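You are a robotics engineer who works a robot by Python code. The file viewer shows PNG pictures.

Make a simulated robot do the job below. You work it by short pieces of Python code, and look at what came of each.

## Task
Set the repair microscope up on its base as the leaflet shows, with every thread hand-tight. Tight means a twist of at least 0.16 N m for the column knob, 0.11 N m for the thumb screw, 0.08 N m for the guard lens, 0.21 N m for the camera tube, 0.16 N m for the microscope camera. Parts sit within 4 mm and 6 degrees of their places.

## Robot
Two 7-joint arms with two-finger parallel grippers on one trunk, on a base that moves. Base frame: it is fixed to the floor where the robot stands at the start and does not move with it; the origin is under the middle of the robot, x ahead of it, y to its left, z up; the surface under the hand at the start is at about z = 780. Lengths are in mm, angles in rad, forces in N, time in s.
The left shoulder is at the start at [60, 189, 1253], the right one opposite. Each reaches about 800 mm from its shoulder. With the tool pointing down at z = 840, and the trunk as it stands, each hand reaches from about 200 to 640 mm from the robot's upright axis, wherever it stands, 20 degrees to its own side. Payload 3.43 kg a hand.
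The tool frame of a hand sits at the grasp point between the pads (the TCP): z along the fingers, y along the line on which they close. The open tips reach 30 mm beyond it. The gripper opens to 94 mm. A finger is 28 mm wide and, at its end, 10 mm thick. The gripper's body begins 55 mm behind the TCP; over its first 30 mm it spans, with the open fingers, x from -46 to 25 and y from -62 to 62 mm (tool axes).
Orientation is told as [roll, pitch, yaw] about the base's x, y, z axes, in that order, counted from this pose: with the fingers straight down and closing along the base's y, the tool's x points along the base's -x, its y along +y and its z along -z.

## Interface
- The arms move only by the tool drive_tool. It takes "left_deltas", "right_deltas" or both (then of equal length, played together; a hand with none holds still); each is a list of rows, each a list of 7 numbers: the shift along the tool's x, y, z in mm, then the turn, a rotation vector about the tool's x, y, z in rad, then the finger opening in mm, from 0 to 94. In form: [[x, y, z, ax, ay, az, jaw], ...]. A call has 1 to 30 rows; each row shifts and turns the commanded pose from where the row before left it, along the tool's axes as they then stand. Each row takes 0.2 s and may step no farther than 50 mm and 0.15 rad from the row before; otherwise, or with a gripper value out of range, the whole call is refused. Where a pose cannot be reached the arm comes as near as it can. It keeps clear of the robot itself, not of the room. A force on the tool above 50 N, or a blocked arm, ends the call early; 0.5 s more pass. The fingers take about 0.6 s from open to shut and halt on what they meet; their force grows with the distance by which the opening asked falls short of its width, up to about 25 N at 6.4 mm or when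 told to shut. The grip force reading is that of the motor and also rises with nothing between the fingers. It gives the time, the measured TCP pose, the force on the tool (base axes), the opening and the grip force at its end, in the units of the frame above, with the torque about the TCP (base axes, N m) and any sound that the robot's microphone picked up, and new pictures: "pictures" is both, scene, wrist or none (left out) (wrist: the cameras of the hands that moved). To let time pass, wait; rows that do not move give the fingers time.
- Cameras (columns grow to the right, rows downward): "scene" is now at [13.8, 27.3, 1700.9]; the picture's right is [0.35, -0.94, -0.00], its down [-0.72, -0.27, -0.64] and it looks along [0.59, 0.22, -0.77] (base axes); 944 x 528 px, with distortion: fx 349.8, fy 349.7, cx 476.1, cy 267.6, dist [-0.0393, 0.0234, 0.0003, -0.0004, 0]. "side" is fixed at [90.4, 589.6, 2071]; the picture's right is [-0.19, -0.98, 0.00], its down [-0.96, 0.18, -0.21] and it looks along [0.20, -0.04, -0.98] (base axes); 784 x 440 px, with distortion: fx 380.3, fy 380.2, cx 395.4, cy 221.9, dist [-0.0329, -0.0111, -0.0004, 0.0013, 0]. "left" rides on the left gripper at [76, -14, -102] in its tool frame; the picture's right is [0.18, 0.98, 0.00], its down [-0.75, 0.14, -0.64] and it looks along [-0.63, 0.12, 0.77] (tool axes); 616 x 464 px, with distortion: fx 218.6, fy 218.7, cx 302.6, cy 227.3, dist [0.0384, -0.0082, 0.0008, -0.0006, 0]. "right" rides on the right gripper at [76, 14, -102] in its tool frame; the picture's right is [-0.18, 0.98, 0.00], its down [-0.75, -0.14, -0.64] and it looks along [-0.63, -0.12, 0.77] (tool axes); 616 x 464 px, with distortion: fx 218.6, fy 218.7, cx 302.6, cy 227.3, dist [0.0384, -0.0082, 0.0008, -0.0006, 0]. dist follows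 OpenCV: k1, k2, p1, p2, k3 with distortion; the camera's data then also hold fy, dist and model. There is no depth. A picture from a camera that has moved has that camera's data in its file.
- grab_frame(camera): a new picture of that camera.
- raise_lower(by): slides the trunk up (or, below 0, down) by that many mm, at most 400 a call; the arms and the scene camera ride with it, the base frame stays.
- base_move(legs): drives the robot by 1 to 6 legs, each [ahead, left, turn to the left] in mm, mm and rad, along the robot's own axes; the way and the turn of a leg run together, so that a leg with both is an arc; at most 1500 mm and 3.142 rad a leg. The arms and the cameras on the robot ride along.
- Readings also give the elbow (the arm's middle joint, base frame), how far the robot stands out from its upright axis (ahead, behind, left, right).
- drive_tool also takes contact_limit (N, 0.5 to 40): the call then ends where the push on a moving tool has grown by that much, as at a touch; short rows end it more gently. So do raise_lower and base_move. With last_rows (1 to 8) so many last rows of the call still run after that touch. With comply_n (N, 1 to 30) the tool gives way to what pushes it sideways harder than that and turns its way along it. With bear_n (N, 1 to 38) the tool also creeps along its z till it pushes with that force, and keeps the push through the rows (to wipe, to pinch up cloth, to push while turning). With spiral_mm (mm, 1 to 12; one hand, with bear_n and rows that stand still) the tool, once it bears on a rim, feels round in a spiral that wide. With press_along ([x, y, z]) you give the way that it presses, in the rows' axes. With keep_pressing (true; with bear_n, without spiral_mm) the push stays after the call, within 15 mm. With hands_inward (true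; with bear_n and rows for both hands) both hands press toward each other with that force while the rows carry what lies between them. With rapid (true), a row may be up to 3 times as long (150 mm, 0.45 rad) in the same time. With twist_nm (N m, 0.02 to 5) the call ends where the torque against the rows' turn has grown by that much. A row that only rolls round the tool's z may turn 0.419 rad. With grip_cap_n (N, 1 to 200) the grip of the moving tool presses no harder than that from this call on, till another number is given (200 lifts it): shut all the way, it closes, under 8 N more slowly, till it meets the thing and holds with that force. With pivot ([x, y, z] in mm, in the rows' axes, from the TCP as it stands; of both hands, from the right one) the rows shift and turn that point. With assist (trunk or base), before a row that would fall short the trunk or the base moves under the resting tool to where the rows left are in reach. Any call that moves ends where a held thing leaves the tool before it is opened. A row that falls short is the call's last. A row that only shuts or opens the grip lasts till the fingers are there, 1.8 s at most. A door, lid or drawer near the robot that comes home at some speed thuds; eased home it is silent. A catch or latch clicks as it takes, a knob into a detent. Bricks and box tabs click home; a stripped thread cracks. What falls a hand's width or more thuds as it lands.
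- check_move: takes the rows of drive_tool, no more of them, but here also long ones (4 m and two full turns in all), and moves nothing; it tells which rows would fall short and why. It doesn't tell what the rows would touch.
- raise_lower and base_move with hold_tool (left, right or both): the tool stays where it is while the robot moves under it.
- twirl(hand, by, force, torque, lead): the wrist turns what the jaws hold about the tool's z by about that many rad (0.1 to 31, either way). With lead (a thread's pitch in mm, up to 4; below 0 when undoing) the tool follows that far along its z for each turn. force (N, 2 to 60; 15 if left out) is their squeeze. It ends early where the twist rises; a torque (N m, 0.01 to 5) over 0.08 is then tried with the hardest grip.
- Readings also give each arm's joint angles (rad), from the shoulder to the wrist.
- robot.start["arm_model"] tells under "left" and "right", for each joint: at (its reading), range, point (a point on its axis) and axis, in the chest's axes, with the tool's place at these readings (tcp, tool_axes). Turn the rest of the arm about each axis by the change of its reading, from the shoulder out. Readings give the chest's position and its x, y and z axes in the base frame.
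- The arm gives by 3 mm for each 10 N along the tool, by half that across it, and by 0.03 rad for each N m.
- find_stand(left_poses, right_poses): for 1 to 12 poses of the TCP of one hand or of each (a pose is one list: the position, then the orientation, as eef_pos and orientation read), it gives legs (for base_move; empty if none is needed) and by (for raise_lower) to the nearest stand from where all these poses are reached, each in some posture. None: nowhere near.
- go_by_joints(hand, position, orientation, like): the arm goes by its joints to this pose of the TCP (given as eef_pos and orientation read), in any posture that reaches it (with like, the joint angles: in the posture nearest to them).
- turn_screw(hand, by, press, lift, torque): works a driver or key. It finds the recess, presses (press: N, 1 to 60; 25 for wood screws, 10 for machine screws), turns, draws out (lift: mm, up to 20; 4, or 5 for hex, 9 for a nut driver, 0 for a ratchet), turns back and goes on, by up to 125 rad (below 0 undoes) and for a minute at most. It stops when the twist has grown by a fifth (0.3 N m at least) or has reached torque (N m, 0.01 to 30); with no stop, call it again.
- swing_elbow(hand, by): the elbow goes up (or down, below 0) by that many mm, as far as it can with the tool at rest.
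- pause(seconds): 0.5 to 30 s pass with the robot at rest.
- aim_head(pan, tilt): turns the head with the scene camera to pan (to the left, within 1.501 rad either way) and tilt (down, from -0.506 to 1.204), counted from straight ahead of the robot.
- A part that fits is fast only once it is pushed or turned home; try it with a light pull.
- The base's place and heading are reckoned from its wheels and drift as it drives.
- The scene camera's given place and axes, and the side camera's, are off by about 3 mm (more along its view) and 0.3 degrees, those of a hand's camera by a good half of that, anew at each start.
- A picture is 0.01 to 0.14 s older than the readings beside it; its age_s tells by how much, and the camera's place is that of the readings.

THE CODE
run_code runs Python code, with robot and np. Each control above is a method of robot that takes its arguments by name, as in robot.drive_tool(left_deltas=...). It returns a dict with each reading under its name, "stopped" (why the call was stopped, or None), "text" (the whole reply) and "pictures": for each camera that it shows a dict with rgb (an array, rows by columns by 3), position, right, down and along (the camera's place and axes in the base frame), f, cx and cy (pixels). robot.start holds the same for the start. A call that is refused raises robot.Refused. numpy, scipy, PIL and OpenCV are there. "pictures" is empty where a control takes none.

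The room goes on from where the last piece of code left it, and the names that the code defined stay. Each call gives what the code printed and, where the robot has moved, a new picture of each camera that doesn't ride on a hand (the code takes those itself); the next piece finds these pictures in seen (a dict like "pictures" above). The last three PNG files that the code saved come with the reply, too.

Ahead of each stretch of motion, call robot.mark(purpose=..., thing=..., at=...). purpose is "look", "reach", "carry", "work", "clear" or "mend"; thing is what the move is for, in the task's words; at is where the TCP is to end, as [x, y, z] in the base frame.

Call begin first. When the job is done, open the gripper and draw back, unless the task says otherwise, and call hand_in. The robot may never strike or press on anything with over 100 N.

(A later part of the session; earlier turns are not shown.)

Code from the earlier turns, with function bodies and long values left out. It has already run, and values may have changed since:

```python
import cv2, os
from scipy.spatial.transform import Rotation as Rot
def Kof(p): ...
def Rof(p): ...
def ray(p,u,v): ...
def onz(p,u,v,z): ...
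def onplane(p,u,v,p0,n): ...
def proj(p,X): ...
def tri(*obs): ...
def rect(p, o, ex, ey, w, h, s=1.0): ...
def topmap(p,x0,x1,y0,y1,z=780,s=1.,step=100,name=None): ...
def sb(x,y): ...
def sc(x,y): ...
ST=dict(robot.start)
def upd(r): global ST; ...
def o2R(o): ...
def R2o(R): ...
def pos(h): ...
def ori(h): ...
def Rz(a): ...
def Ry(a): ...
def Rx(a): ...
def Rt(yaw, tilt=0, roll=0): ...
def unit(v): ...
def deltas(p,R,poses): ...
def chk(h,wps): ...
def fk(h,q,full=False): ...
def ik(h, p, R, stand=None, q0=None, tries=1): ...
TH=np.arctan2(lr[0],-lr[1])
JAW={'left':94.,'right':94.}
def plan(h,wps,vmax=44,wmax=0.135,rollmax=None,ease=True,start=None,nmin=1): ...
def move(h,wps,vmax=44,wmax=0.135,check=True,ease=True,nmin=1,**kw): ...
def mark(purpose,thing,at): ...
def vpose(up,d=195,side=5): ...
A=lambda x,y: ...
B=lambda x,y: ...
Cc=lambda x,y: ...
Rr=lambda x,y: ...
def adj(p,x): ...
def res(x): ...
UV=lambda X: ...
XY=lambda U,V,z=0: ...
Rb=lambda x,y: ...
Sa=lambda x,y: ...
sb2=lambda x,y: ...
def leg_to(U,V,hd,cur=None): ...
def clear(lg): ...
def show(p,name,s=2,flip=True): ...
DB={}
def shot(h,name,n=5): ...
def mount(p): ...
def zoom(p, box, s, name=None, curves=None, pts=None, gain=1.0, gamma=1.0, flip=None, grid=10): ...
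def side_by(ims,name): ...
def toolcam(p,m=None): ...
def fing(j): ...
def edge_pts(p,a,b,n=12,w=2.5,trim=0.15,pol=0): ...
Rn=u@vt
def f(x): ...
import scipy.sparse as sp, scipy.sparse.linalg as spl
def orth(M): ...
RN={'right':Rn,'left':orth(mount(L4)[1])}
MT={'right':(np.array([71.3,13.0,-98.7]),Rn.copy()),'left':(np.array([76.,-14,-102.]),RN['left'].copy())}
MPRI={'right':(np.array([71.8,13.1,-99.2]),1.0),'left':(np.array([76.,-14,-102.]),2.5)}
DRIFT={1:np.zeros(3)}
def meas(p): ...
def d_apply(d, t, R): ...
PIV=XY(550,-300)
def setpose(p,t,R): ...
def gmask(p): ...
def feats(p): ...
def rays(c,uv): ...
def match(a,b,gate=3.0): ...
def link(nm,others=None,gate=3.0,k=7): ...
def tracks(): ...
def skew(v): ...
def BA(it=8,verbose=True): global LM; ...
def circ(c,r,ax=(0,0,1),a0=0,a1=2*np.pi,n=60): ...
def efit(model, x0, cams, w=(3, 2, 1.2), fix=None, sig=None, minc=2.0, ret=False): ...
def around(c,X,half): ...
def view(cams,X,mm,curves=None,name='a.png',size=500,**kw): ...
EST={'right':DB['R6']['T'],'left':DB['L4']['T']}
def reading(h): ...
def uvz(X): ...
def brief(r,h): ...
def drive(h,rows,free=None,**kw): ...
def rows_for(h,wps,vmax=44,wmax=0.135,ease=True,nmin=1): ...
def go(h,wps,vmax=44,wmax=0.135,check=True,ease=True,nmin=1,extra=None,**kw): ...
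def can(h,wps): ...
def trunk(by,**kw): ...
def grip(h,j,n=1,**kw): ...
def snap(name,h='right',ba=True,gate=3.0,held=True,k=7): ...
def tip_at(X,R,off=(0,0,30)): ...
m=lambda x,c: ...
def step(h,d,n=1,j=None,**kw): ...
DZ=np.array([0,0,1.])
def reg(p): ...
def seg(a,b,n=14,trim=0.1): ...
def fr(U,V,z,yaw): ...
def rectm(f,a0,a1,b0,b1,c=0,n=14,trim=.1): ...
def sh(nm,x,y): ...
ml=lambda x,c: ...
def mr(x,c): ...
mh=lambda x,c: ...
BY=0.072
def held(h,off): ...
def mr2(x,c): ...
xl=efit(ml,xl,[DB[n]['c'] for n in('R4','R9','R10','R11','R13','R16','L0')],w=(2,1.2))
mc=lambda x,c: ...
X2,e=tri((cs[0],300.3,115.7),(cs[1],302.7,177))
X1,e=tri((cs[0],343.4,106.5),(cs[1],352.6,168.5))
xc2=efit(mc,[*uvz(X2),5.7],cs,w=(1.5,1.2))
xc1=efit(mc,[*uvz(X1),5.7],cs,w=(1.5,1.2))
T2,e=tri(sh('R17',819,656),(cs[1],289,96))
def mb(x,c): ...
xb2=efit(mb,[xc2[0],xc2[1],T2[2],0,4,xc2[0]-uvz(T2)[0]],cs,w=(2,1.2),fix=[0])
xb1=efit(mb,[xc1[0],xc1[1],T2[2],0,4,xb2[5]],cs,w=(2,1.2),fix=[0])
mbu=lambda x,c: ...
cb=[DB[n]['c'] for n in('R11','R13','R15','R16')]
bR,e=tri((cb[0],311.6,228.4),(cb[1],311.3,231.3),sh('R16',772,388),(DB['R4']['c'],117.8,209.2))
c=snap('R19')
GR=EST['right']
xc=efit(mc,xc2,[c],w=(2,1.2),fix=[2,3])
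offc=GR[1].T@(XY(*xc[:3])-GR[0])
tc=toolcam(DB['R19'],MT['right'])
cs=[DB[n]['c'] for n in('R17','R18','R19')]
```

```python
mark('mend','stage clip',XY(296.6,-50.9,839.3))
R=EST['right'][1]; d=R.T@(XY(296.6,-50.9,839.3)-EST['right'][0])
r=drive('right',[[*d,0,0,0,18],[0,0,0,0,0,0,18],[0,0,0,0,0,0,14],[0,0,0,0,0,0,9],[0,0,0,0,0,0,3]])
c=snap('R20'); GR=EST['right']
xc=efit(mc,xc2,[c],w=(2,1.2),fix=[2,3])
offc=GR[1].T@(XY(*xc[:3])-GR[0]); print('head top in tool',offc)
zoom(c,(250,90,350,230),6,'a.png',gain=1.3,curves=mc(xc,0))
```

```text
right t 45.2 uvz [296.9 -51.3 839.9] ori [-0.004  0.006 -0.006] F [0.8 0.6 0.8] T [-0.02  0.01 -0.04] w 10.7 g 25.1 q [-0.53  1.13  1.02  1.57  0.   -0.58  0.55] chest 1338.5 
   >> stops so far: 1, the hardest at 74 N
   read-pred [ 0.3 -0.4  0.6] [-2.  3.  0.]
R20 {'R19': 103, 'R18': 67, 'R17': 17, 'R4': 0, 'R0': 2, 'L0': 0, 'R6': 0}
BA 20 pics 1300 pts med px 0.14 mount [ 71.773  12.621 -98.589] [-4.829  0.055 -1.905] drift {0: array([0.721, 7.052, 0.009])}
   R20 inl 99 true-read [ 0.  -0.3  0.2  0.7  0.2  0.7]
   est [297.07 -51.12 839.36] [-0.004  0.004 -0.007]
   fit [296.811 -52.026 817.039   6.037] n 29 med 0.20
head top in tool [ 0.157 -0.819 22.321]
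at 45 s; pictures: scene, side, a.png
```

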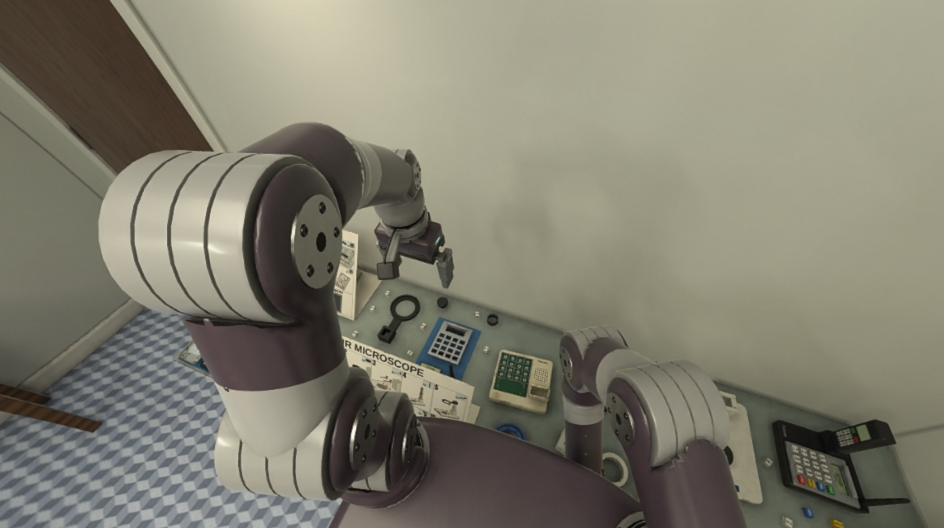

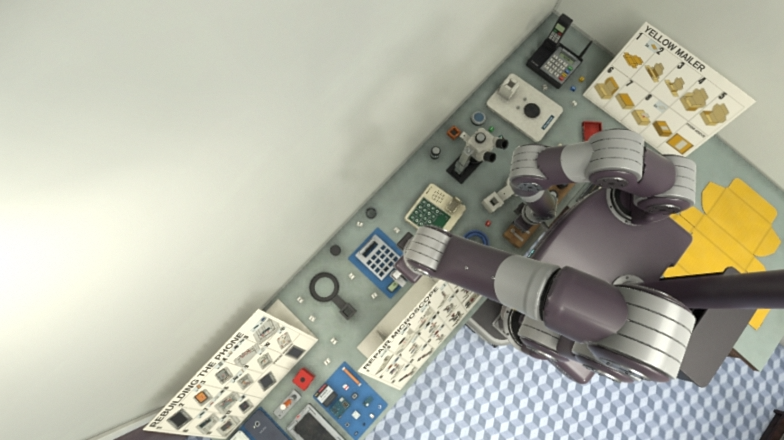

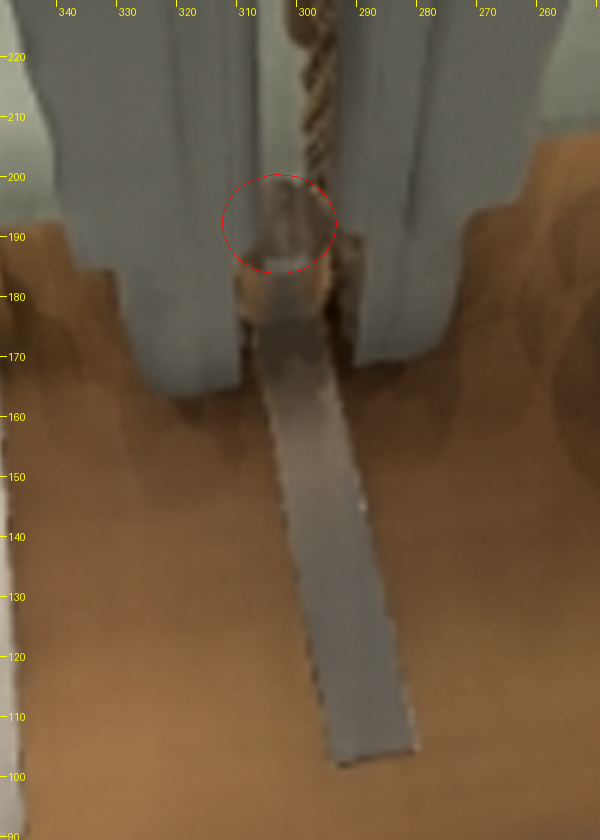

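```python
import inspect
P0=np.array([0,0,28.]); P0c=Rn@(P0-np.array([71.28,13.08,-98.75]))
def mount_prior(mt,mR):
    Xm=P0-mt; c=mR@Xm; d=unit(P0c); e1=unit(np.cross(d,[0,1,0])); e2=np.cross(d,e1)
    Wt=np.array([e1/0.08,e2/0.25,d/1.2]); return Wt@np.c_[-mR,mR@skew(Xm[None])[0]],Wt@(c-P0c)
_solve=np.linalg.solve
def BA(it=8,verbose=True):
    global LM
    names=[n for n in DB if 'uv' in DB[n]]; idx={n:i for i,n in enumerate(names)}; N=len(names)
    for n in names:
        p=DB[n]
        if 'nn' not in p: p['nn']=cv2.undistortPointsIter(p['uv'].reshape(-1,1,2).astype(float),Kof(p),np.array(p['dist'],float),None,None,(3,50,1e-9))[:,0] if len(p['uv']) else np.zeros((0,2))
    T=tracks(); oc=np.array([idx[n] for t in T for n,i in t]); ol=np.array([k for k,t in enumerate(T) for _ in t]); on=np.array([DB[n]['nn'][i] for t in T for n,i in t]); M=len(T)
    hs=['right','left']; hi=np.array([hs.index(DB[n]['cam']) for n in names]); sts=[s for s in DRIFT if s!=1]
    t=np.array([DB[n]['T'][0] for n in names]); R=np.array([DB[n]['T'][1] for n in names])
    mt=np.array([MT[h][0] for h in hs]); mR=np.array([MT[h][1] for h in hs])
    o=t+np.einsum('nij,nj->ni',R,mt[hi]); d=np.einsum('nij,nkj,nk->ni',R[oc],mR[hi[oc]],np.c_[on,np.ones(len(on))]); d/=np.linalg.norm(d,axis=1,keepdims=True)
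    Pm=np.eye(3)-d[:,:,None]*d[:,None,:]; A_=np.zeros((M,3,3)); b_=np.zeros((M,3)); np.add.at(A_,ol,Pm); np.add.at(b_,ol,np.einsum('nij,nj->ni',Pm,o[oc]))
    A_[:,2,2]+=1e-3; b_[:,2]+=0.795; X=np.linalg.solve(A_,b_[...,None])[...,0]
    nP=6*N+12+3*len(sts)
    for k in range(it):
        Xt=np.einsum('nji,nj->ni',R[oc],X[ol]-t[oc]); Xm=Xt-mt[hi[oc]]; Mr=mR[hi[oc]]; c=np.einsum('nij,nj->ni',Mr,Xm)
        c[:,2]=np.maximum(c[:,2],20); r=(c[:,:2]/c[:,2:]-on)*218.6; e=np.linalg.norm(r,axis=1)
        cs=[2,1,.6,.4][min(k,3)]; w=1/0.35/np.sqrt(1+(e/cs)**2)/(1+(e/(4*cs))**2)
        Jc=np.zeros((len(c),2,3)); Jc[:,0,0]=Jc[:,1,1]=1/c[:,2]; Jc[:,:,2]=-c[:,:2]/c[:,2:]**2; Jc*=218.6*w[:,None,None]
        JM=Jc@Mr; JX=JM@np.transpose(R[oc],(0,2,1))
        blocks=[(-JX,6*oc),(JM@skew(Xt),6*oc+3),(-JM,6*N+6*hi[oc]),(JM@skew(Xm),6*N+6*hi[oc]+3),(JX,nP+3*ol)]
        rows=np.concatenate([np.broadcast_to((2*np.arange(len(c)))[:,None,None]+np.arange(2)[None,:,None],(len(c),2,3)).ravel() for _ in blocks])
        cols=np.concatenate([np.broadcast_to(cc[:,None,None]+np.arange(3)[None,None,:],(len(c),2,3)).ravel() for _,cc in blocks])
        J=sp.csr_matrix((np.concatenate([b.ravel() for b,_ in blocks]),(rows,cols)),shape=(2*len(c),nP+3*M))
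        H=(J.T@J).tocsr(); g=J.T@(r*w[:,None]).ravel()
        Hp=H[:nP,:nP].toarray(); gp=g[:nP].copy(); pr=[]
        for i,n in enumerate(names):
            p=DB[n]; tm,Rm=d_apply(DRIFT[p['stand']],*p['M']); sp_,sr=p.get('sig',(0.6,0.003)); sr=min(sr,0.002)
            rp=np.r_[(t[i]-tm)/sp_,Rot.from_matrix(Rm.T@R[i]).as_rotvec()/sr]; pr.append(np.r_[uvz(t[i]-tm),1000*sr*rp[3:]])
            cc=list(range(6*i,6*i+6)); Jp=np.diag([1/sp_]*3+[1/sr]*3)
            if p['stand']!=1:
                q=6*N+12+3*sts.index(p['stand']); cc+=[q,q+1,q+2]; E=np.zeros((6,3)); E[0,0]=E[1,1]=-1/sp_
                E[:3,2]=-np.cross([0,0,1],tm-PIV)/sp_; E[3:,2]=-R[i].T[:,2]/sr; Jp=np.c_[Jp,E]
            Hp[np.ix_(cc,cc)]+=Jp.T@Jp; gp[cc]+=Jp.T@rp
        for a,h in enumerate(hs):
            q=6*N+6*a; s1=2.5; rp=np.r_[(mt[a]-MPRI[h][0])/s1**2,Rot.from_matrix(RN[h]@mR[a].T).as_rotvec()/.004**2]
            rp[3:]=Rot.from_matrix(mR[a].T@RN[h]).as_rotvec()/.004**2
            Hp[range(q,q+6),range(q,q+6)]+=[1/s1**2]*3+[1/.004**2]*3; gp[q:q+6]+=rp
        Jp,rp=mount_prior(mt[0],mR[0]); Hp[6*N:6*N+6,6*N:6*N+6]+=Jp.T@Jp; gp[6*N:6*N+6]+=Jp.T@rp
        for a,s_ in enumerate(sts):
            q=6*N+12+3*a; Hp[range(q,q+3),range(q,q+3)]+=[1e-3,1e-3,1e3]
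        Hl=np.zeros((M,3,3)); np.add.at(Hl,ol,np.transpose(JX,(0,2,1))@JX); Hl+=np.eye(3)*1e-4; Hl[:,2,2]+=1/200**2
        gl=g[nP:].reshape(M,3).copy(); gl[:,2]+=(X[:,2]-795)/200**2
        Hi=sp.bsr_matrix((np.linalg.inv(Hl),np.arange(M),np.arange(M+1)),shape=(3*M,3*M)); Wm=H[:nP,nP:]
        WH=Wm@Hi; dp=-np.linalg.solve(Hp-(WH@Wm.T).toarray(),gp-WH@gl.ravel()); dl=-(Hi@(gl.ravel()+Wm.T@dp)).reshape(M,3)
        X+=np.clip(dl,-30,30); dq=dp[:6*N].reshape(N,6); t+=dq[:,:3]; R=R@Rot.from_rotvec(dq[:,3:]).as_matrix()
        for a in range(2): q=6*N+6*a; mt[a]+=dp[q:q+3]; mR[a]=mR[a]@Rot.from_rotvec(-dp[q+3:q+6]).as_matrix()
        for a,s_ in enumerate(sts): DRIFT[s_]=DRIFT[s_]+dp[6*N+12+3*a:6*N+15+3*a]
    for a,h in enumerate(hs): MT[h]=(mt[a].copy(),orth(mR[a]))
    for i,n in enumerate(names): setpose(DB[n],t[i].copy(),orth(R[i]))
    LM=X
    if verbose:
        print('BA',N,'pics',M,'pts med px %.2f'%np.median(e),'mount',mt[0],1000*Rot.from_matrix(mR[0].T@RN['right']).as_rotvec(),'drift',{s:DRIFT[s]*[1,1,1000] for s in sts[-1:]})
        for i in range(max(0,N-(3 if verbose is True else verbose)),N): print('  ',names[i],'inl',int(np.sum((oc==i)&(e<.7))),'true-read',np.round(pr[i],1))
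BA(12,verbose=20); EST['right']=DB['R20']['T']
cs=[DB[n]['c'] for n in('R17','R18','R19')]
xc2=efit(mc,xc2,cs,w=(1.5,1.2)); xc1=efit(mc,xc1,cs+[DB['R20']['c']],w=(1.5,1.2))
xl=efit(ml,xl,[DB[n]['c'] for n in('R4','R9','R10','R11','R13','R16','L0')],w=(2,1.2))
cb=[DB[n]['c'] for n in('R11','R13','R15','R16')]
mbu=lambda x,c:[(circ(XY(*x[:3]),x[3],a0=1.7,a1=4.9,n=30),1),(circ(XY(*x[:3]),x[4],a0=1,a1=5.3,n=20),1)]
xbR=efit(lambda x,c:[circ(XY(*x[:3]),x[3],a0=1.5,a1=4.6,n=30),circ(XY(*x[:3]),x[4],a0=.7,a1=5,n=20)],[575.5,-436,801,6,2.7],cb,w=(1.2,1))
view(cb[1:],XY(*xbR[:3]),14,name='b.png',curves=[circ(XY(*xbR[:3]),xbR[3]),circ(XY(*xbR[:3]),xbR[4])])
can('right',[(XY(297,-51,900),Rt(TH)),(XY(420,-300,900),Rt(TH)),(XY(575,-436,880),Rt(TH+BY)),(XY(575,-436,836),Rt(TH+BY))])
```

```text
BA 20 pics 1300 pts med px 0.13 mount [ 71.915  13.082 -98.501] [ 1.128 -4.56  -1.978] drift {0: array([0.742, 6.65 , 8.406])}
   R4 inl 260 true-read [ 0.4  0.1  1.1  1.4 -0.5 -1. ]
   L4 inl 152 true-read [ 0.   0.  -0.  -0.5  0.2 -0.4]
   R5 inl 145 true-read [-0.   0.4  0.1 -1.7  0.9 -0.9]
   R6 inl 143 true-read [ 0.2 -0.1  0.5 -0.7 -0.7 -1.2]
   R7 inl 15 true-read [-0.6 -0.1 -0.1  0.4 -0.1  0.7]
   R9 inl 143 true-read [ 0.2  0.2  0.1 -0.7 -1.3  0.1]
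   R10 inl 191 true-read [ 0.1  0.3  0.3 -0.1  0.7  1.1]
   R11 inl 180 true-read [-0.5  0.4 -0.6  0.2  0.8 -0.7]
   R12 inl 201 true-read [-0.1 -0.2 -0.5 -0.   0.2 -0.5]
   R13 inl 209 true-read [-0.1 -0.2 -0.5  0.2 -0.2 -0.7]
   R14 inl 205 true-read [-0.1  0.3  0.6 -0.2 -0.4 -1.1]
   R15 inl 194 true-read [-0.3 -0.7  0.   0.9  0.4  1.2]
   R16 inl 151 true-read [ 0.1  0.2 -0.2 -0.8 -0.4 -0.1]
   R17 inl 76 true-read [-0.1  0.  -0.5  0.3 -0.5  1.9]
   R0 inl 71 true-read [ 0.1 -0.1  0.   0.2 -1.   0.1]
   L0 inl 301 true-read [-0.4  0.1  0.1  0.5  0.4 -0.1]
   L3 inl 276 true-read [ 0.2 -0.  -0.   0.7 -0.7  0. ]
   R18 inl 101 true-read [-0.  -0.2 -0.2 -0.9 -0.5  0.2]
   R19 inl 93 true-read [ 0.9  0.  -0.6  2.4 -0.2 -0.1]
   R20 inl 96 true-read [-0.1 -0.4  0.3 -0.6  1.5  0.5]
   fit [296.997 -50.683 816.331   6.094] n 114 med 0.13
   fit [296.61  -15.672 816.76    5.903] n 157 med 0.13
   fit [ 455.686 -421.759  795.259    0.072    6.92    34.933] n 364 med 0.08
   fit [ 574.995 -435.272  800.194    5.915    2.942] n 185 med 0.08
every row is in reach
at 45 s; pictures: scene, side, b.png
```

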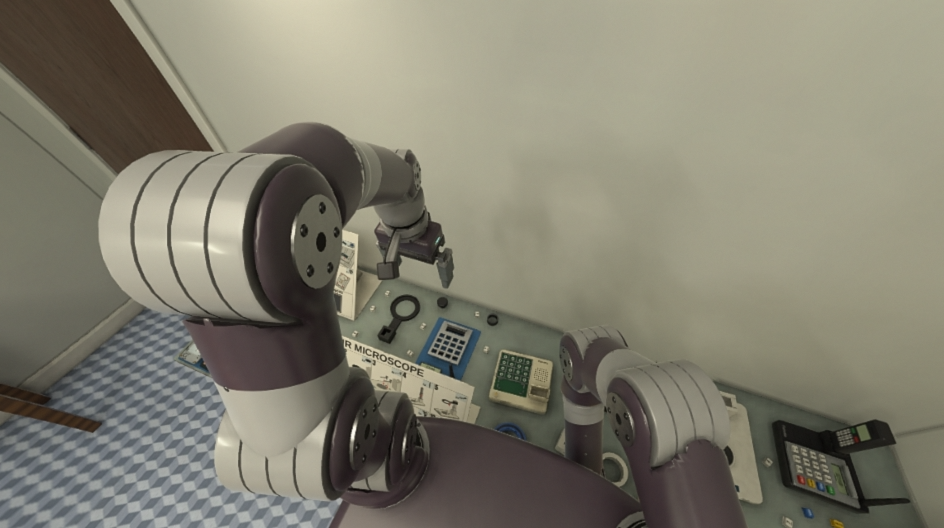

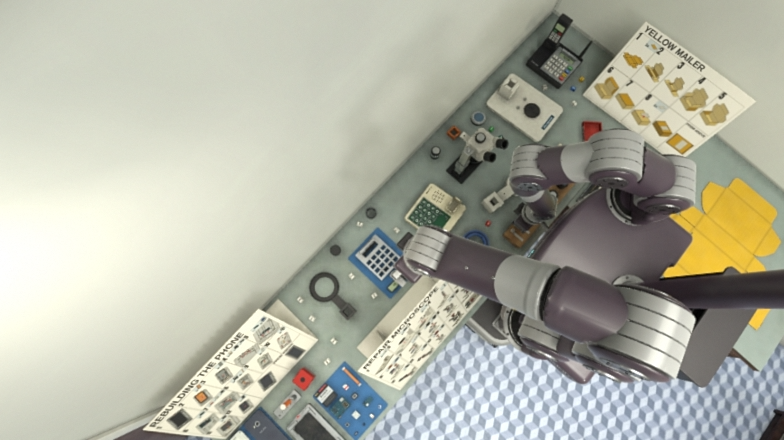

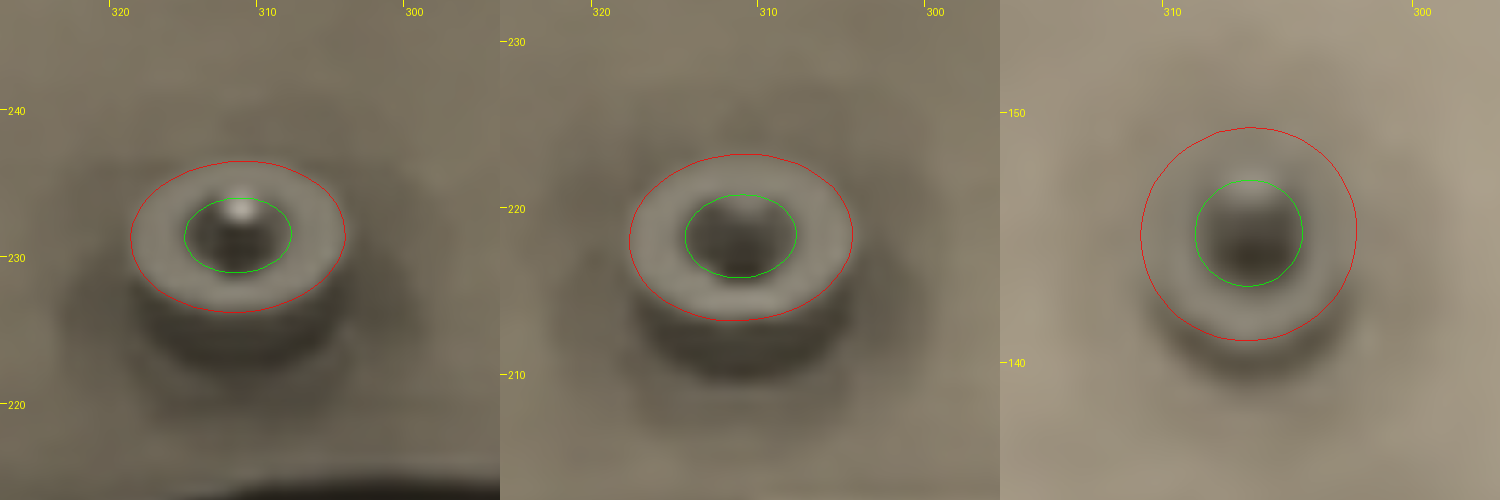

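```python
GR=EST['right']
def mbt(x,c):  # blade in the tool frame: head axis x,y ; blade z ; yaw ; pitch
    Rm=Rz(x[3])@Ry(x[4]); f=lambda a,b:np.array([x[0],x[1],x[2]])+Rm@np.array([a,b,0.])
    return [seg(f(16,3.95),f(47.8,3.95),20),seg(f(47.8,3.95),f(47.8,-3.95),5,.25),seg(f(47.8,-3.95),f(16,-3.95),20)]
tc=toolcam(DB['R20'],MT['right']); xbt=efit(mbt,[0,0,36.5,0,0],[tc],w=(2.5,1.2),fix=[2,4])
print(GR[1].T@(XY(*xc2[:3])-GR[0]))
mark('carry','stage clip',XY(575,-435.3,837))
JAW['right']=3
r=step('right',14*DZ,n=2,contact_limit=12)
if not r['stopped']:
    Rb_=Rt(TH+BY)
    r=go('right',[(XY(305,-55,895),None),(XY(430,-300,905),Rt(TH+.04)),(XY(570,-432,895),Rb_),(XY(575,-435.3,862),Rb_)])
    c=snap('R21')
    tc=toolcam(DB['R21'],MT['right']); xbt=efit(mbt,xbt,[tc],w=(2.5,1.2),fix=[2,4])
    show(DB['R21'],'a.png',2.5)
    zoom(c,(250,80,350,220),7,'b.png',gain=1.3,curves=[circ(XY(*xbR[:3]),6),circ(held('right',[xbt[0],xbt[1],22.5]),6)])
```

```text
fit [ 0.671 -0.584 36.5    0.014  0.   ] n 44 med 0.18
[ 0.043  0.647 23.127]
right t 46.1 uvz [296.9 -50.7 854.1] ori [-0.004  0.006 -0.006] F [-0.5 -0.4 -0.1] T [ 0.    0.   -0.01] w 10.7 g 24.6 q [-0.53  1.08  1.03  1.62  0.   -0.58  0.55] chest 1338.5 
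   >> stops so far: 1, the hardest at 74 N
   read-pred [-0.2  0.5  0.6] [-1.  0.  0.]
CHECK: right hand would fall short: row 10, 11, 12, 13 (row 10: the arm can't take that pose from this posture; short by 33.0 mm and 0.0 rad; another posture of the arm reaches the last pose; with assist the robot looks for a place from which the rows are in reach)
Traceback (most recent call last):
  File "code46", line 13, in <module>
    r=go('right',[(XY(305,-55,895),None),(XY(430,-300,905),Rt(TH+.04)),(XY(570,-432,895),Rb_),(XY(575,-435.3,862),Rb_)])
  File "code24", line 29, in go
    if 'every row is in reach' not in t: print('CHECK:',t); raise RuntimeError('not in reach')
                                                            ^^^^^^^^^^^^^^^^^^^^^^^^^^^^^^^^^^
RuntimeError: not in reach
at 46 s; pictures: scene, side
```

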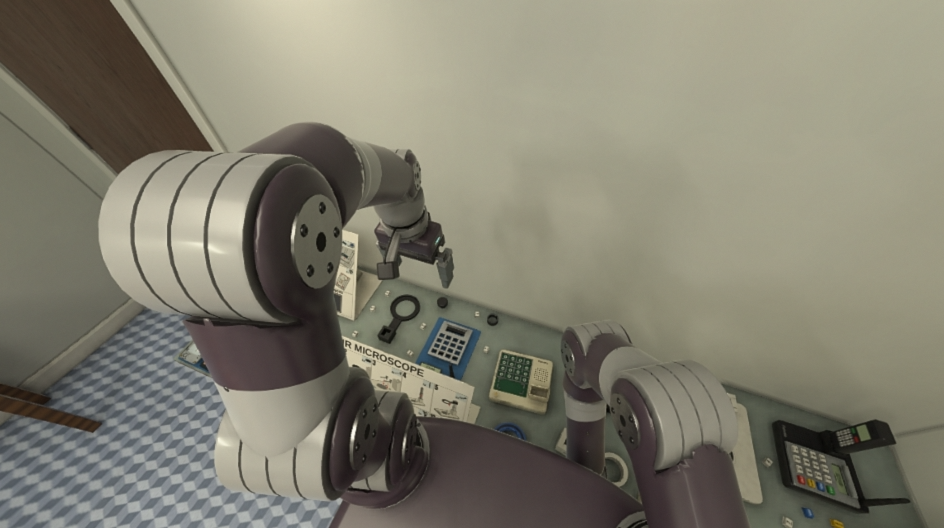

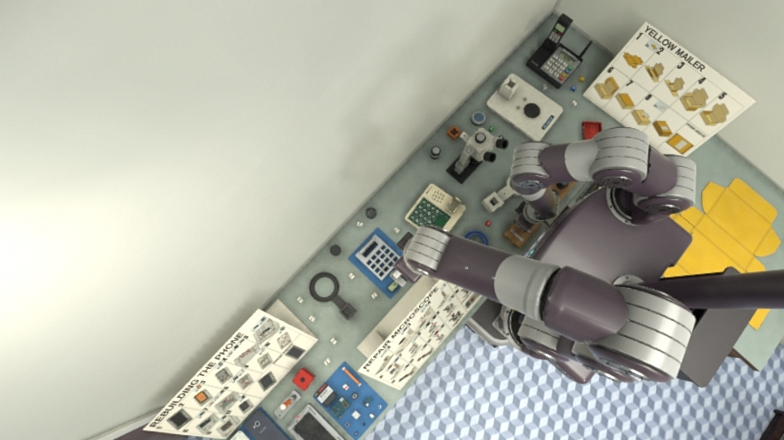

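```python
def tryrows(h,rows):
    t=robot.check_move(**{h+'_deltas':rows})['text']; return t
Rb_=Rt(TH+BY)
for nm,wps,vm in [
 ('a',[(XY(305,-55,895),None),(XY(430,-300,905),Rt(TH+.04)),(XY(570,-432,895),Rb_),(XY(575,-435.3,862),Rb_)],44),
 ('b',[(XY(305,-55,895),None),(XY(430,-300,905),Rz(.04)@EST['right'][1]),(XY(570,-432,895),Rb_),(XY(575,-435.3,862),Rb_)],44),
 ('c',[(XY(305,-55,895),None),(XY(400,-200,905),None),(XY(570,-432,895),Rb_),(XY(575,-435.3,862),Rb_)],44),
 ('d',[(XY(305,-55,895),None),(XY(570,-432,895),Rb_),(XY(575,-435.3,862),Rb_)],44),
 ('e',[(XY(305,-55,895),None),(XY(430,-300,905),Rt(TH+.04)),(XY(570,-432,895),Rb_),(XY(575,-435.3,862),Rb_)],30)]:
    rows=rows_for('right',wps,vm); print(nm,len(rows),tryrows('right',rows)[:150])
q=np.array(ST['right_joint angles']); print(q)
for X in [XY(430,-300,905),XY(500,-366,900),XY(575,-435.3,862),XY(575,-435.3,836)]:
    q,e=ik('right',X,Rb_,q0=q); print(np.round(q,2),round(e,2))
```

```text
a 14 right hand would fall short: row 10, 11, 12, 13 (row 10: the arm can't take that pose from this posture; short by 33.0 mm and 0.0 rad; another posture
b 14 every row is in reach
c 14 every row is in reach
d 14 every row is in reach
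e 20 every row is in reach
[-0.534  1.075  1.028  1.621  0.002 -0.579  0.553]
[ 0.62  0.98  0.67  1.55  0.02 -0.05 -0.69] 0.0
[ 0.66  1.16  0.47  1.26 -0.    0.25 -0.71] 0.0
[ 0.68  1.7   0.09  0.67 -0.    0.69 -0.73] 0.0
[ 0.68  1.87 -0.01  0.51 -0.    0.76 -0.73] 0.0
at 46 s; pictures: scene, side
```

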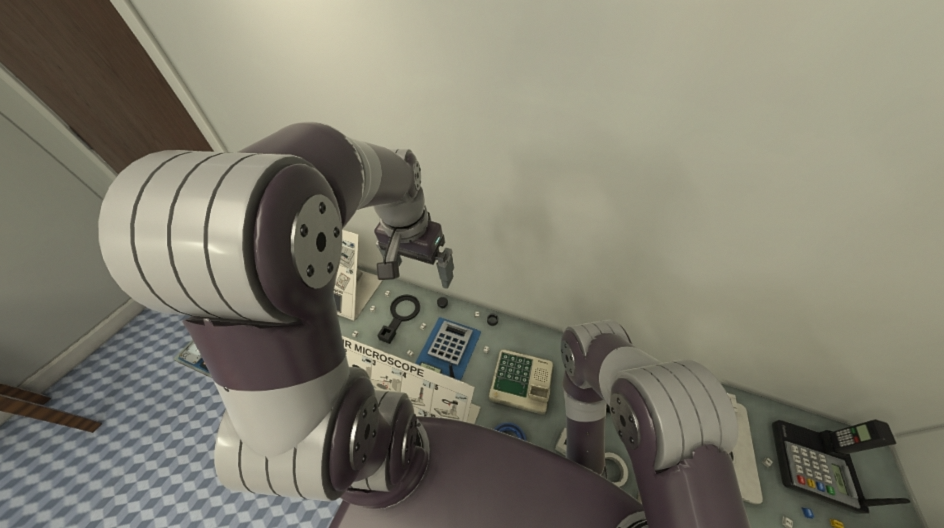

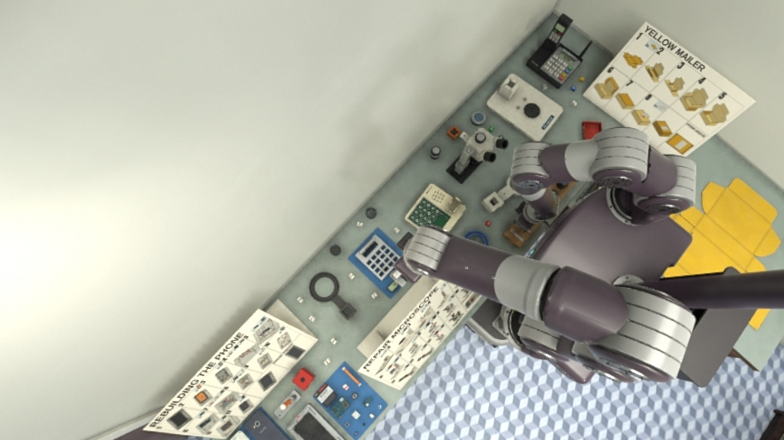

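```python
r=go('right',[(XY(305,-55,895),None),(XY(430,-300,905),Rz(.04)@EST['right'][1]),(XY(570,-432,895),Rb_),(XY(575,-435.3,862),Rb_)])
c=snap('R21')
tc=toolcam(DB['R21'],MT['right']); xbt=efit(mbt,xbt,[tc],w=(2.5,1.2),fix=[2,4])
show(DB['R21'],'a.png',2.5)
zoom(c,(250,80,350,220),7,'b.png',gain=1.3,curves=[circ(XY(*xbR[:3]),6),circ(held('right',[xbt[0],xbt[1],22.5]),6)])
```

```text
right t 49.8 uvz [ 575.9 -435.9  862.2] ori [ 0.004 -0.007  0.071] F [0.4 0.4 0. ] T [ 0.01  0.   -0.01] w 10.7 g 25.1 q [ 0.69  1.65  0.14  0.66  0.01  0.68 -0.75] chest 1339.2 
   >> stops so far: 1, the hardest at 74 N
   read-pred [ 0.9 -0.6  0.2] [ 4. -7. -1.]
R21 {'R15': 34, 'R10': 41, 'R11': 34, 'R12': 20, 'R13': 28, 'R14': 28, 'R9': 19}
BA 21 pics 1309 pts med px 0.14 mount [ 71.985  13.085 -98.671] [ 1.017 -4.24  -2.06 ] drift {0: array([0.813, 6.599, 8.434])}
   R21 inl 50 true-read [-0.4 -0.2  0.6  0.  -0.6  0.8]
   est [ 575.76 -436.86  862.76] [ 0.004 -0.009  0.07 ]
   fit [ 0.618 -0.139 36.5   -0.002  0.   ] n 44 med 0.17
at 50 s; pictures: scene, side, a.png, b.png
```

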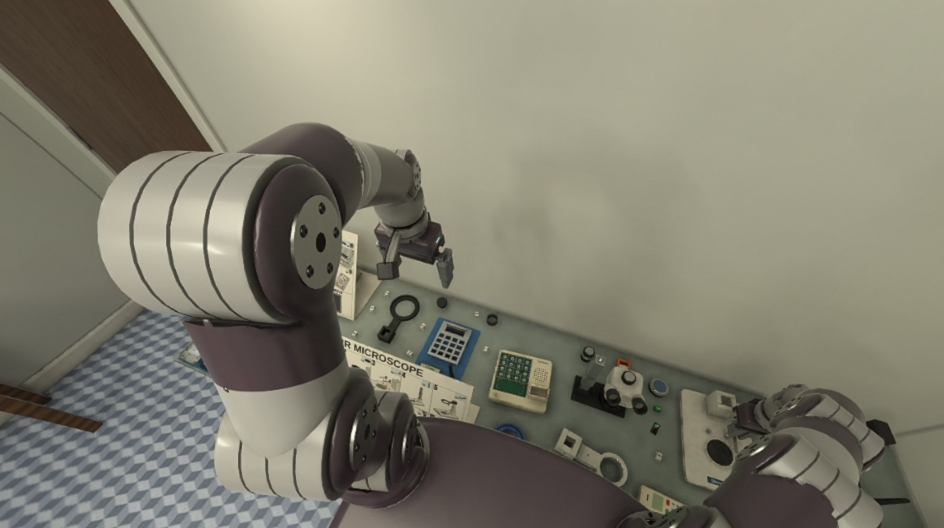

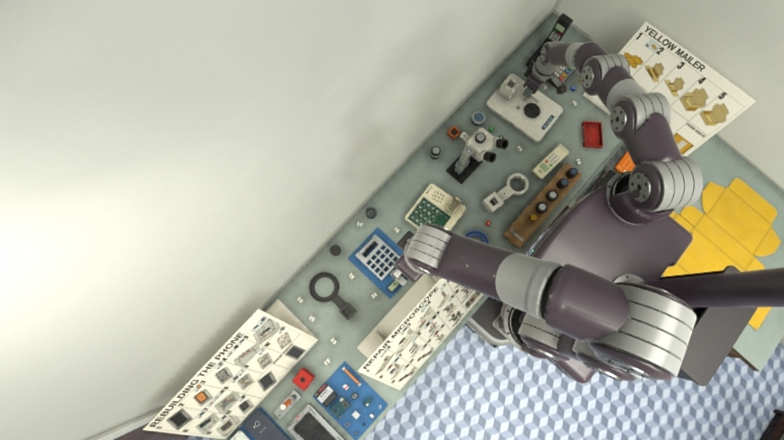

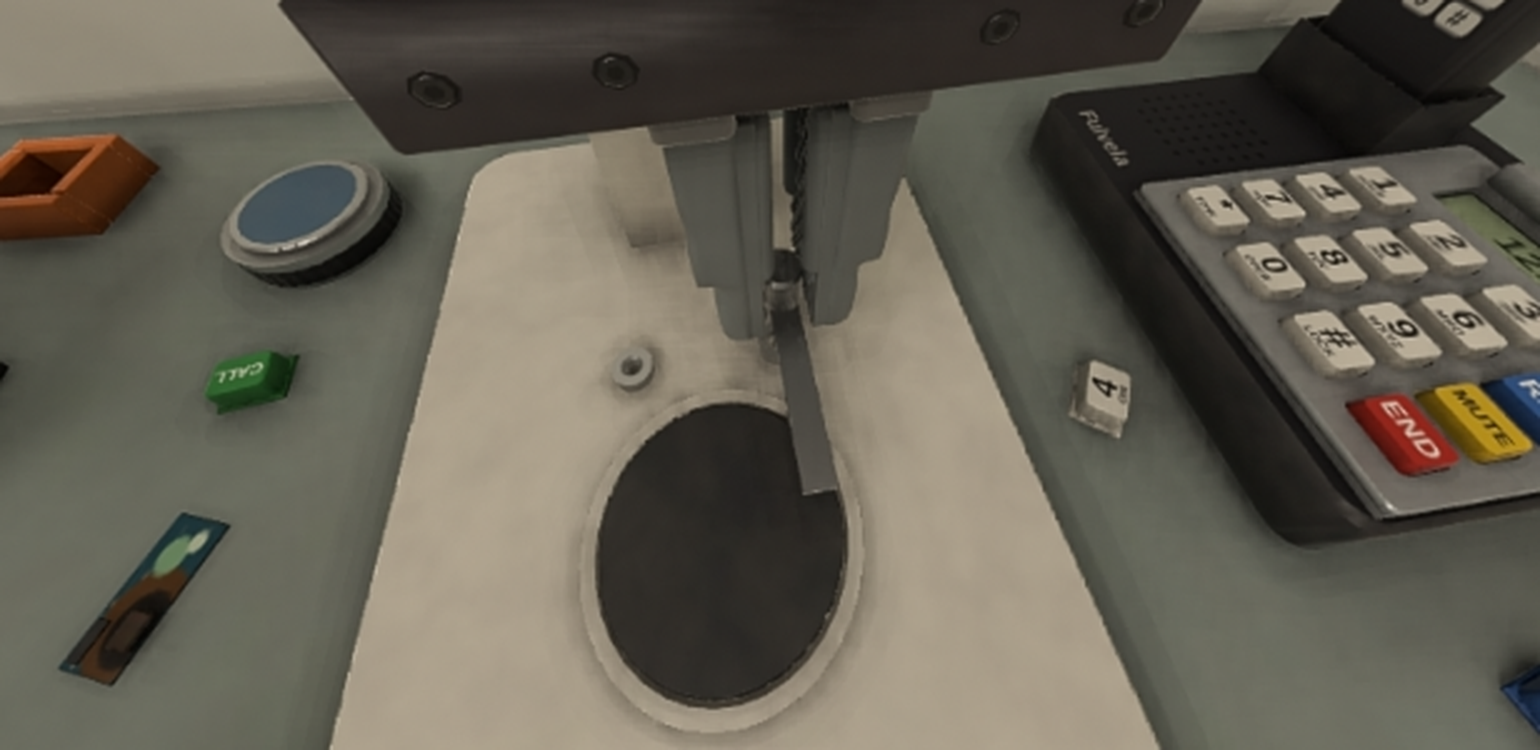

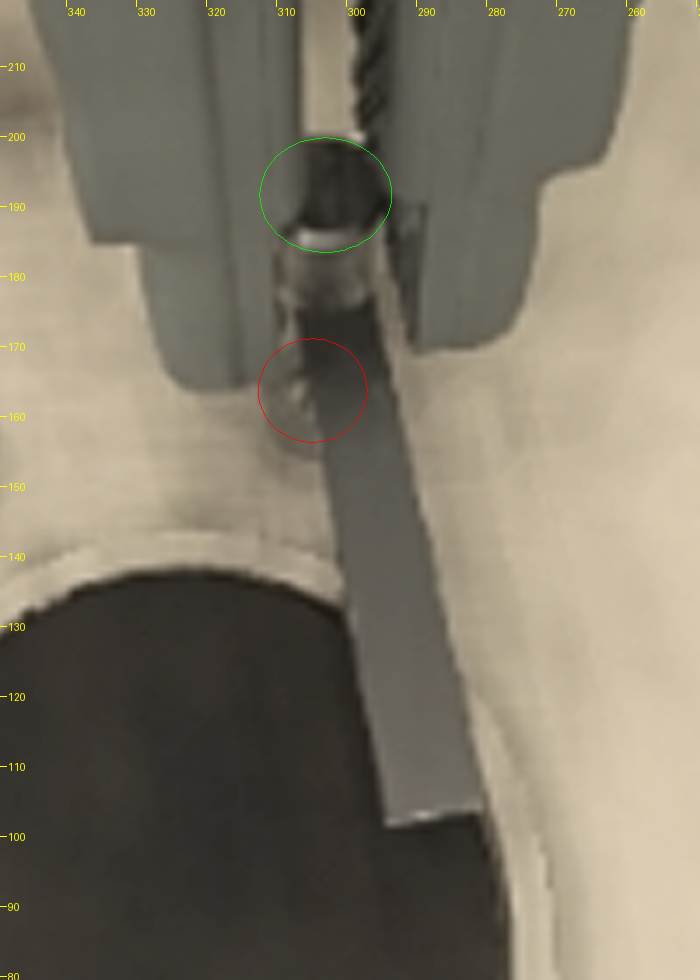

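```python
mbu=lambda x,c:[circ(XY(*x[:3]),x[3],a0=1.5,a1=4.6,n=30),circ(XY(*x[:3]),x[4],a0=.7,a1=5,n=20)]
xbR=efit(mbu,xbR,[DB[n]['c'] for n in('R11','R13','R15','R16')],w=(1.2,1))
xbL=efit(mbu,[571.8,-391.4,xbR[2],5.9,2.9],[DB[n]['c'] for n in('R16','R21')],w=(1.5,1),fix=[2])
def aim(h,off,X,R=None):
    R=EST[h][1] if R is None else R
    return np.array(X,float)-R@np.array(off,float),R
offp=np.array([0.1,-0.1,46])
r=go('right',[aim('right',offp,XY(xbR[0],xbR[1],806),Rb_)],vmax=8,ease=False)
c=snap('R22'); print(uvz(held('right',offp))-xbR[:3])
```

```text
fit [ 575.066 -435.228  800.045    5.922    2.941] n 187 med 0.08
   fit [ 571.944 -391.357  800.045    5.897    3.112] n 95 med 0.11
right t 50.7 uvz [ 575.6 -434.4  852.1] ori [0.001 0.001 0.071] F [0.1 0.5 0.3] T [-0.01 -0.   -0.03] w 10.7 g 24.5 q [ 0.68  1.71  0.12  0.62  0.    0.7  -0.74] chest 1339.2 
   >> stops so far: 1, the hardest at 74 N
   read-pred [0.4 0.7 0.1] [ 1.  1. -1.]
R22 {'R21': 340, 'R15': 38, 'R11': 36, 'R12': 30, 'R13': 29, 'R14': 29, 'R10': 33}
BA 22 pics 1599 pts med px 0.13 mount [ 72.023  13.049 -98.81 ] [ 0.644 -3.805 -2.152] drift {0: array([0.868, 6.541, 8.519])}
   R22 inl 320 true-read [-0.2 -0.4  0.9 -0.1  2.1  1. ]
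   est [ 575.17 -434.34  851.95] [0.002 0.004 0.07 ]
[-0.175  0.87   5.91 ]
at 51 s; pictures: scene, side
```

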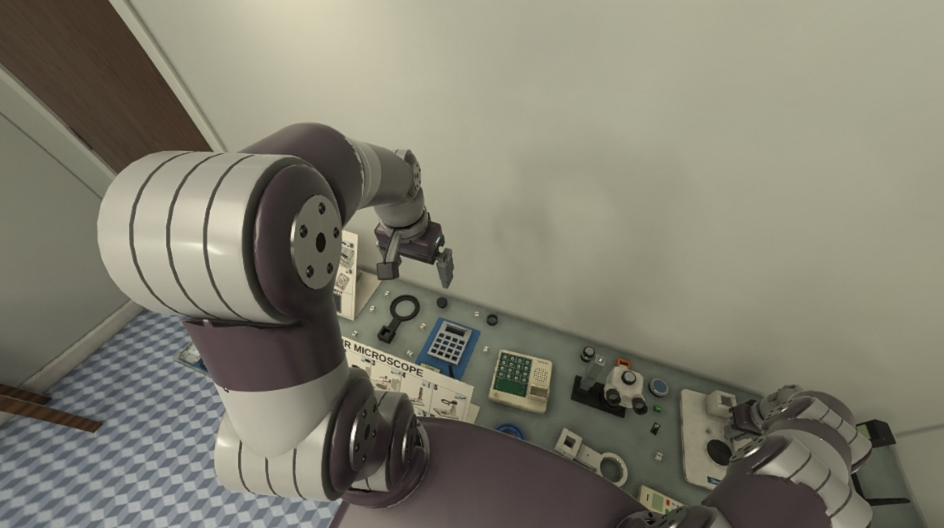

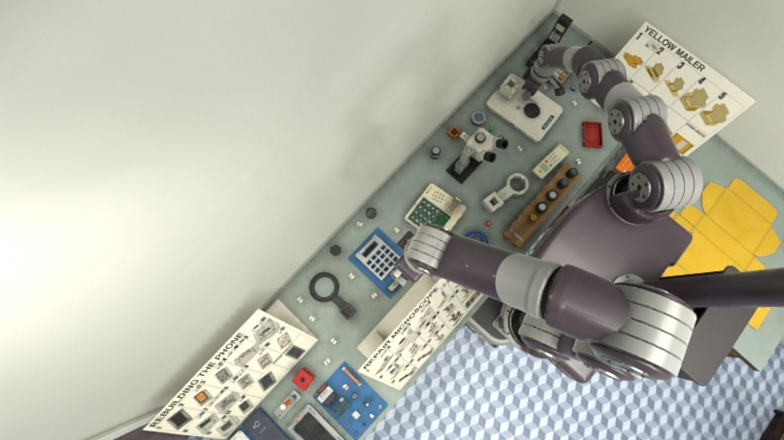

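```python
def descend(h,corr,dist,stepmm=2.0,limit=4,axis=None,**kw):
    R=EST[h][1]; ax=-DZ if axis is None else unit(axis); n=int(np.ceil(dist/stepmm)); j=JAW[h]
    rows=[[*(R.T@(ax*dist/n+(np.array(corr) if i==0 else 0))),0,0,0,j] for i in range(n)]
    return drive(h,rows,contact_limit=limit,**kw)
r=descend('right',XY(0.15,-0.65),18,limit=4)
c=snap('R23'); print(uvz(held('right',offp))-xbR[:3])
zoom(c,(250,80,350,220),7,'b.png',gain=1.3,curves=[circ(XY(*xbR[:3]),6),circ(held('right',[0.1,-0.1,22.5]),6)])
```

```text
right t 52.3 uvz [ 574.2 -434.6  844.8] ori [0.001 0.001 0.071] F [ 0.5  0.9 -0.1] T [-0.   -0.04 -0.01] w 10.7 g 25.2 q [ 0.68  1.74  0.1   0.59  0.    0.71 -0.74] chest 1339.1 STOP stopped in row 6 (right hand): the force on the tool changed by as much as was asked; the commanded pose now lies on the row's line, as far along as the tool got
   >> stops so far: 1, the hardest at 74 N | stopped in row 6 (right hand): the force on the tool changed by as much as was asked; the commanded pose now lies on the row's line, as far along as the tool got
R23 {'R22': 359, 'R21': 296, 'R15': 33, 'R11': 31, 'R12': 28, 'R13': 31, 'R14': 24}
BA 23 pics 1765 pts med px 0.13 mount [ 72.106  13.048 -98.983] [ 0.542 -3.519 -2.283] drift {0: array([0.937, 6.492, 8.563])}
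   R23 inl 359 true-read [-0.  -0.8  0.1  0.3  1.5  0.3]
   est [ 574.21 -435.3   846.34] [0.002 0.002 0.069]
[-1.06  -0.094  0.296]
at 52 s; pictures: scene, side, b.png
```

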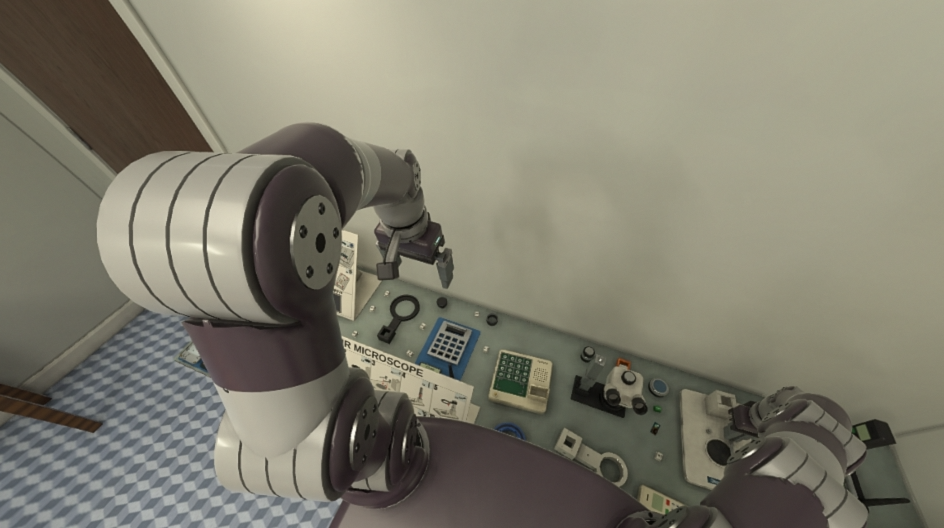

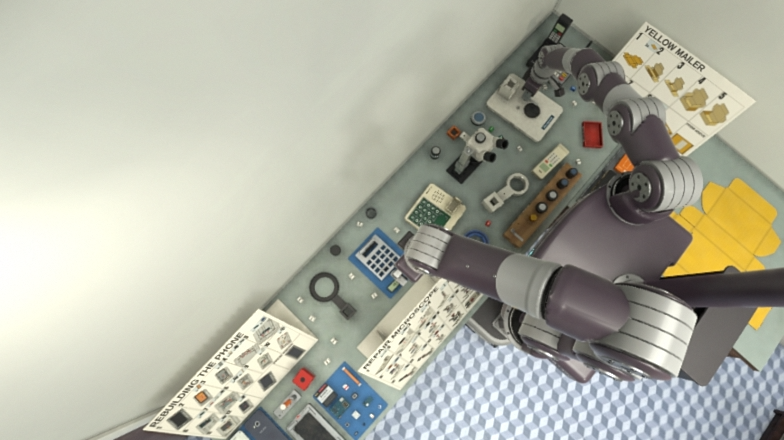

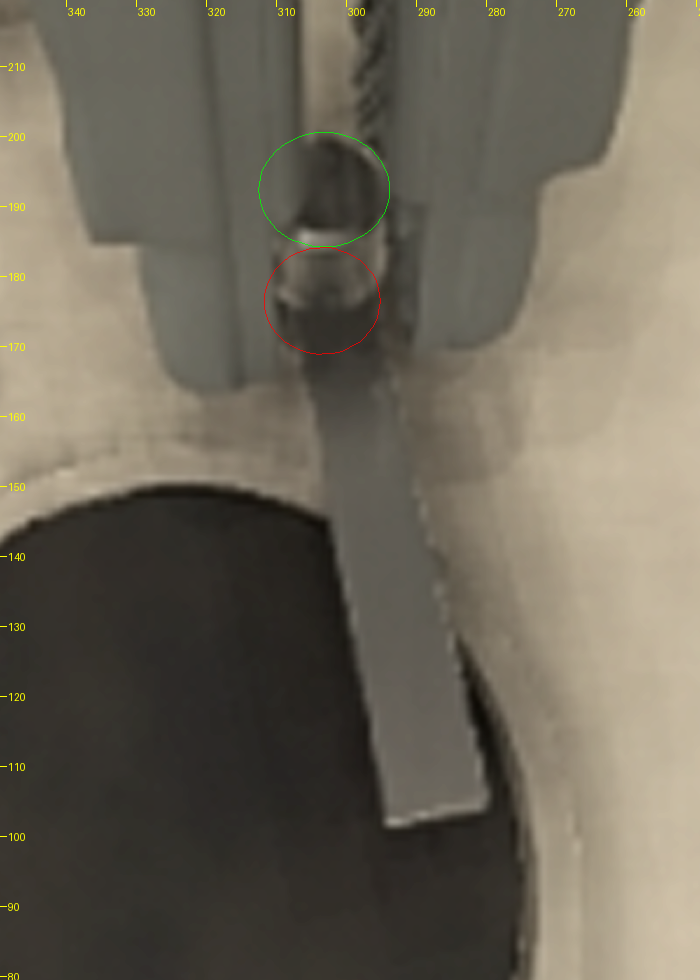

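```python
R=EST['right'][1]
r=drive('right',[[*(R.T@XY(1.0,0.05,0.3)),0,0,0,3],[0,0,0,0,0,0,3]]+[[0,0,1.6,0,0,0,3]]*8,contact_limit=5)
c=snap('R24'); print(uvz(held('right',offp))-xbR[:3])
zoom(c,(250,80,350,220),7,'b.png',gain=1.3,curves=[circ(XY(*xbR[:3]),6),circ(held('right',[0.1,-0.1,22.5]),6)])
```

```text
right t 54.6 uvz [ 575.2 -434.   835.2] ori [ 0.001 -0.001  0.071] F [1.9 1.  2.8] T [0.03 0.03 0.02] w 10.7 g 24.8 q [ 0.68  1.84  0.04  0.5   0.    0.75 -0.74] chest 1337.9 
   >> stops so far: 1, the hardest at 74 N
   read-pred [0.  1.3 1.4] [-1. -3.  2.]
R24 {'R23': 271, 'R22': 277, 'R21': 242, 'R15': 26, 'R11': 33, 'R12': 32, 'R13': 27}
BA 24 pics 1851 pts med px 0.14 mount [ 72.231  13.034 -99.243] [ 0.268 -3.212 -2.375] drift {0: array([0.978, 6.404, 8.597])}
   R24 inl 314 true-read [ 0.4 -1.   0.3  0.8  1.4  0.6]
   est [ 575.4  -434.99  834.85] [0.001 0.001 0.069]
[  0.212   0.187 -11.196]
at 55 s; pictures: scene, side, b.png
```

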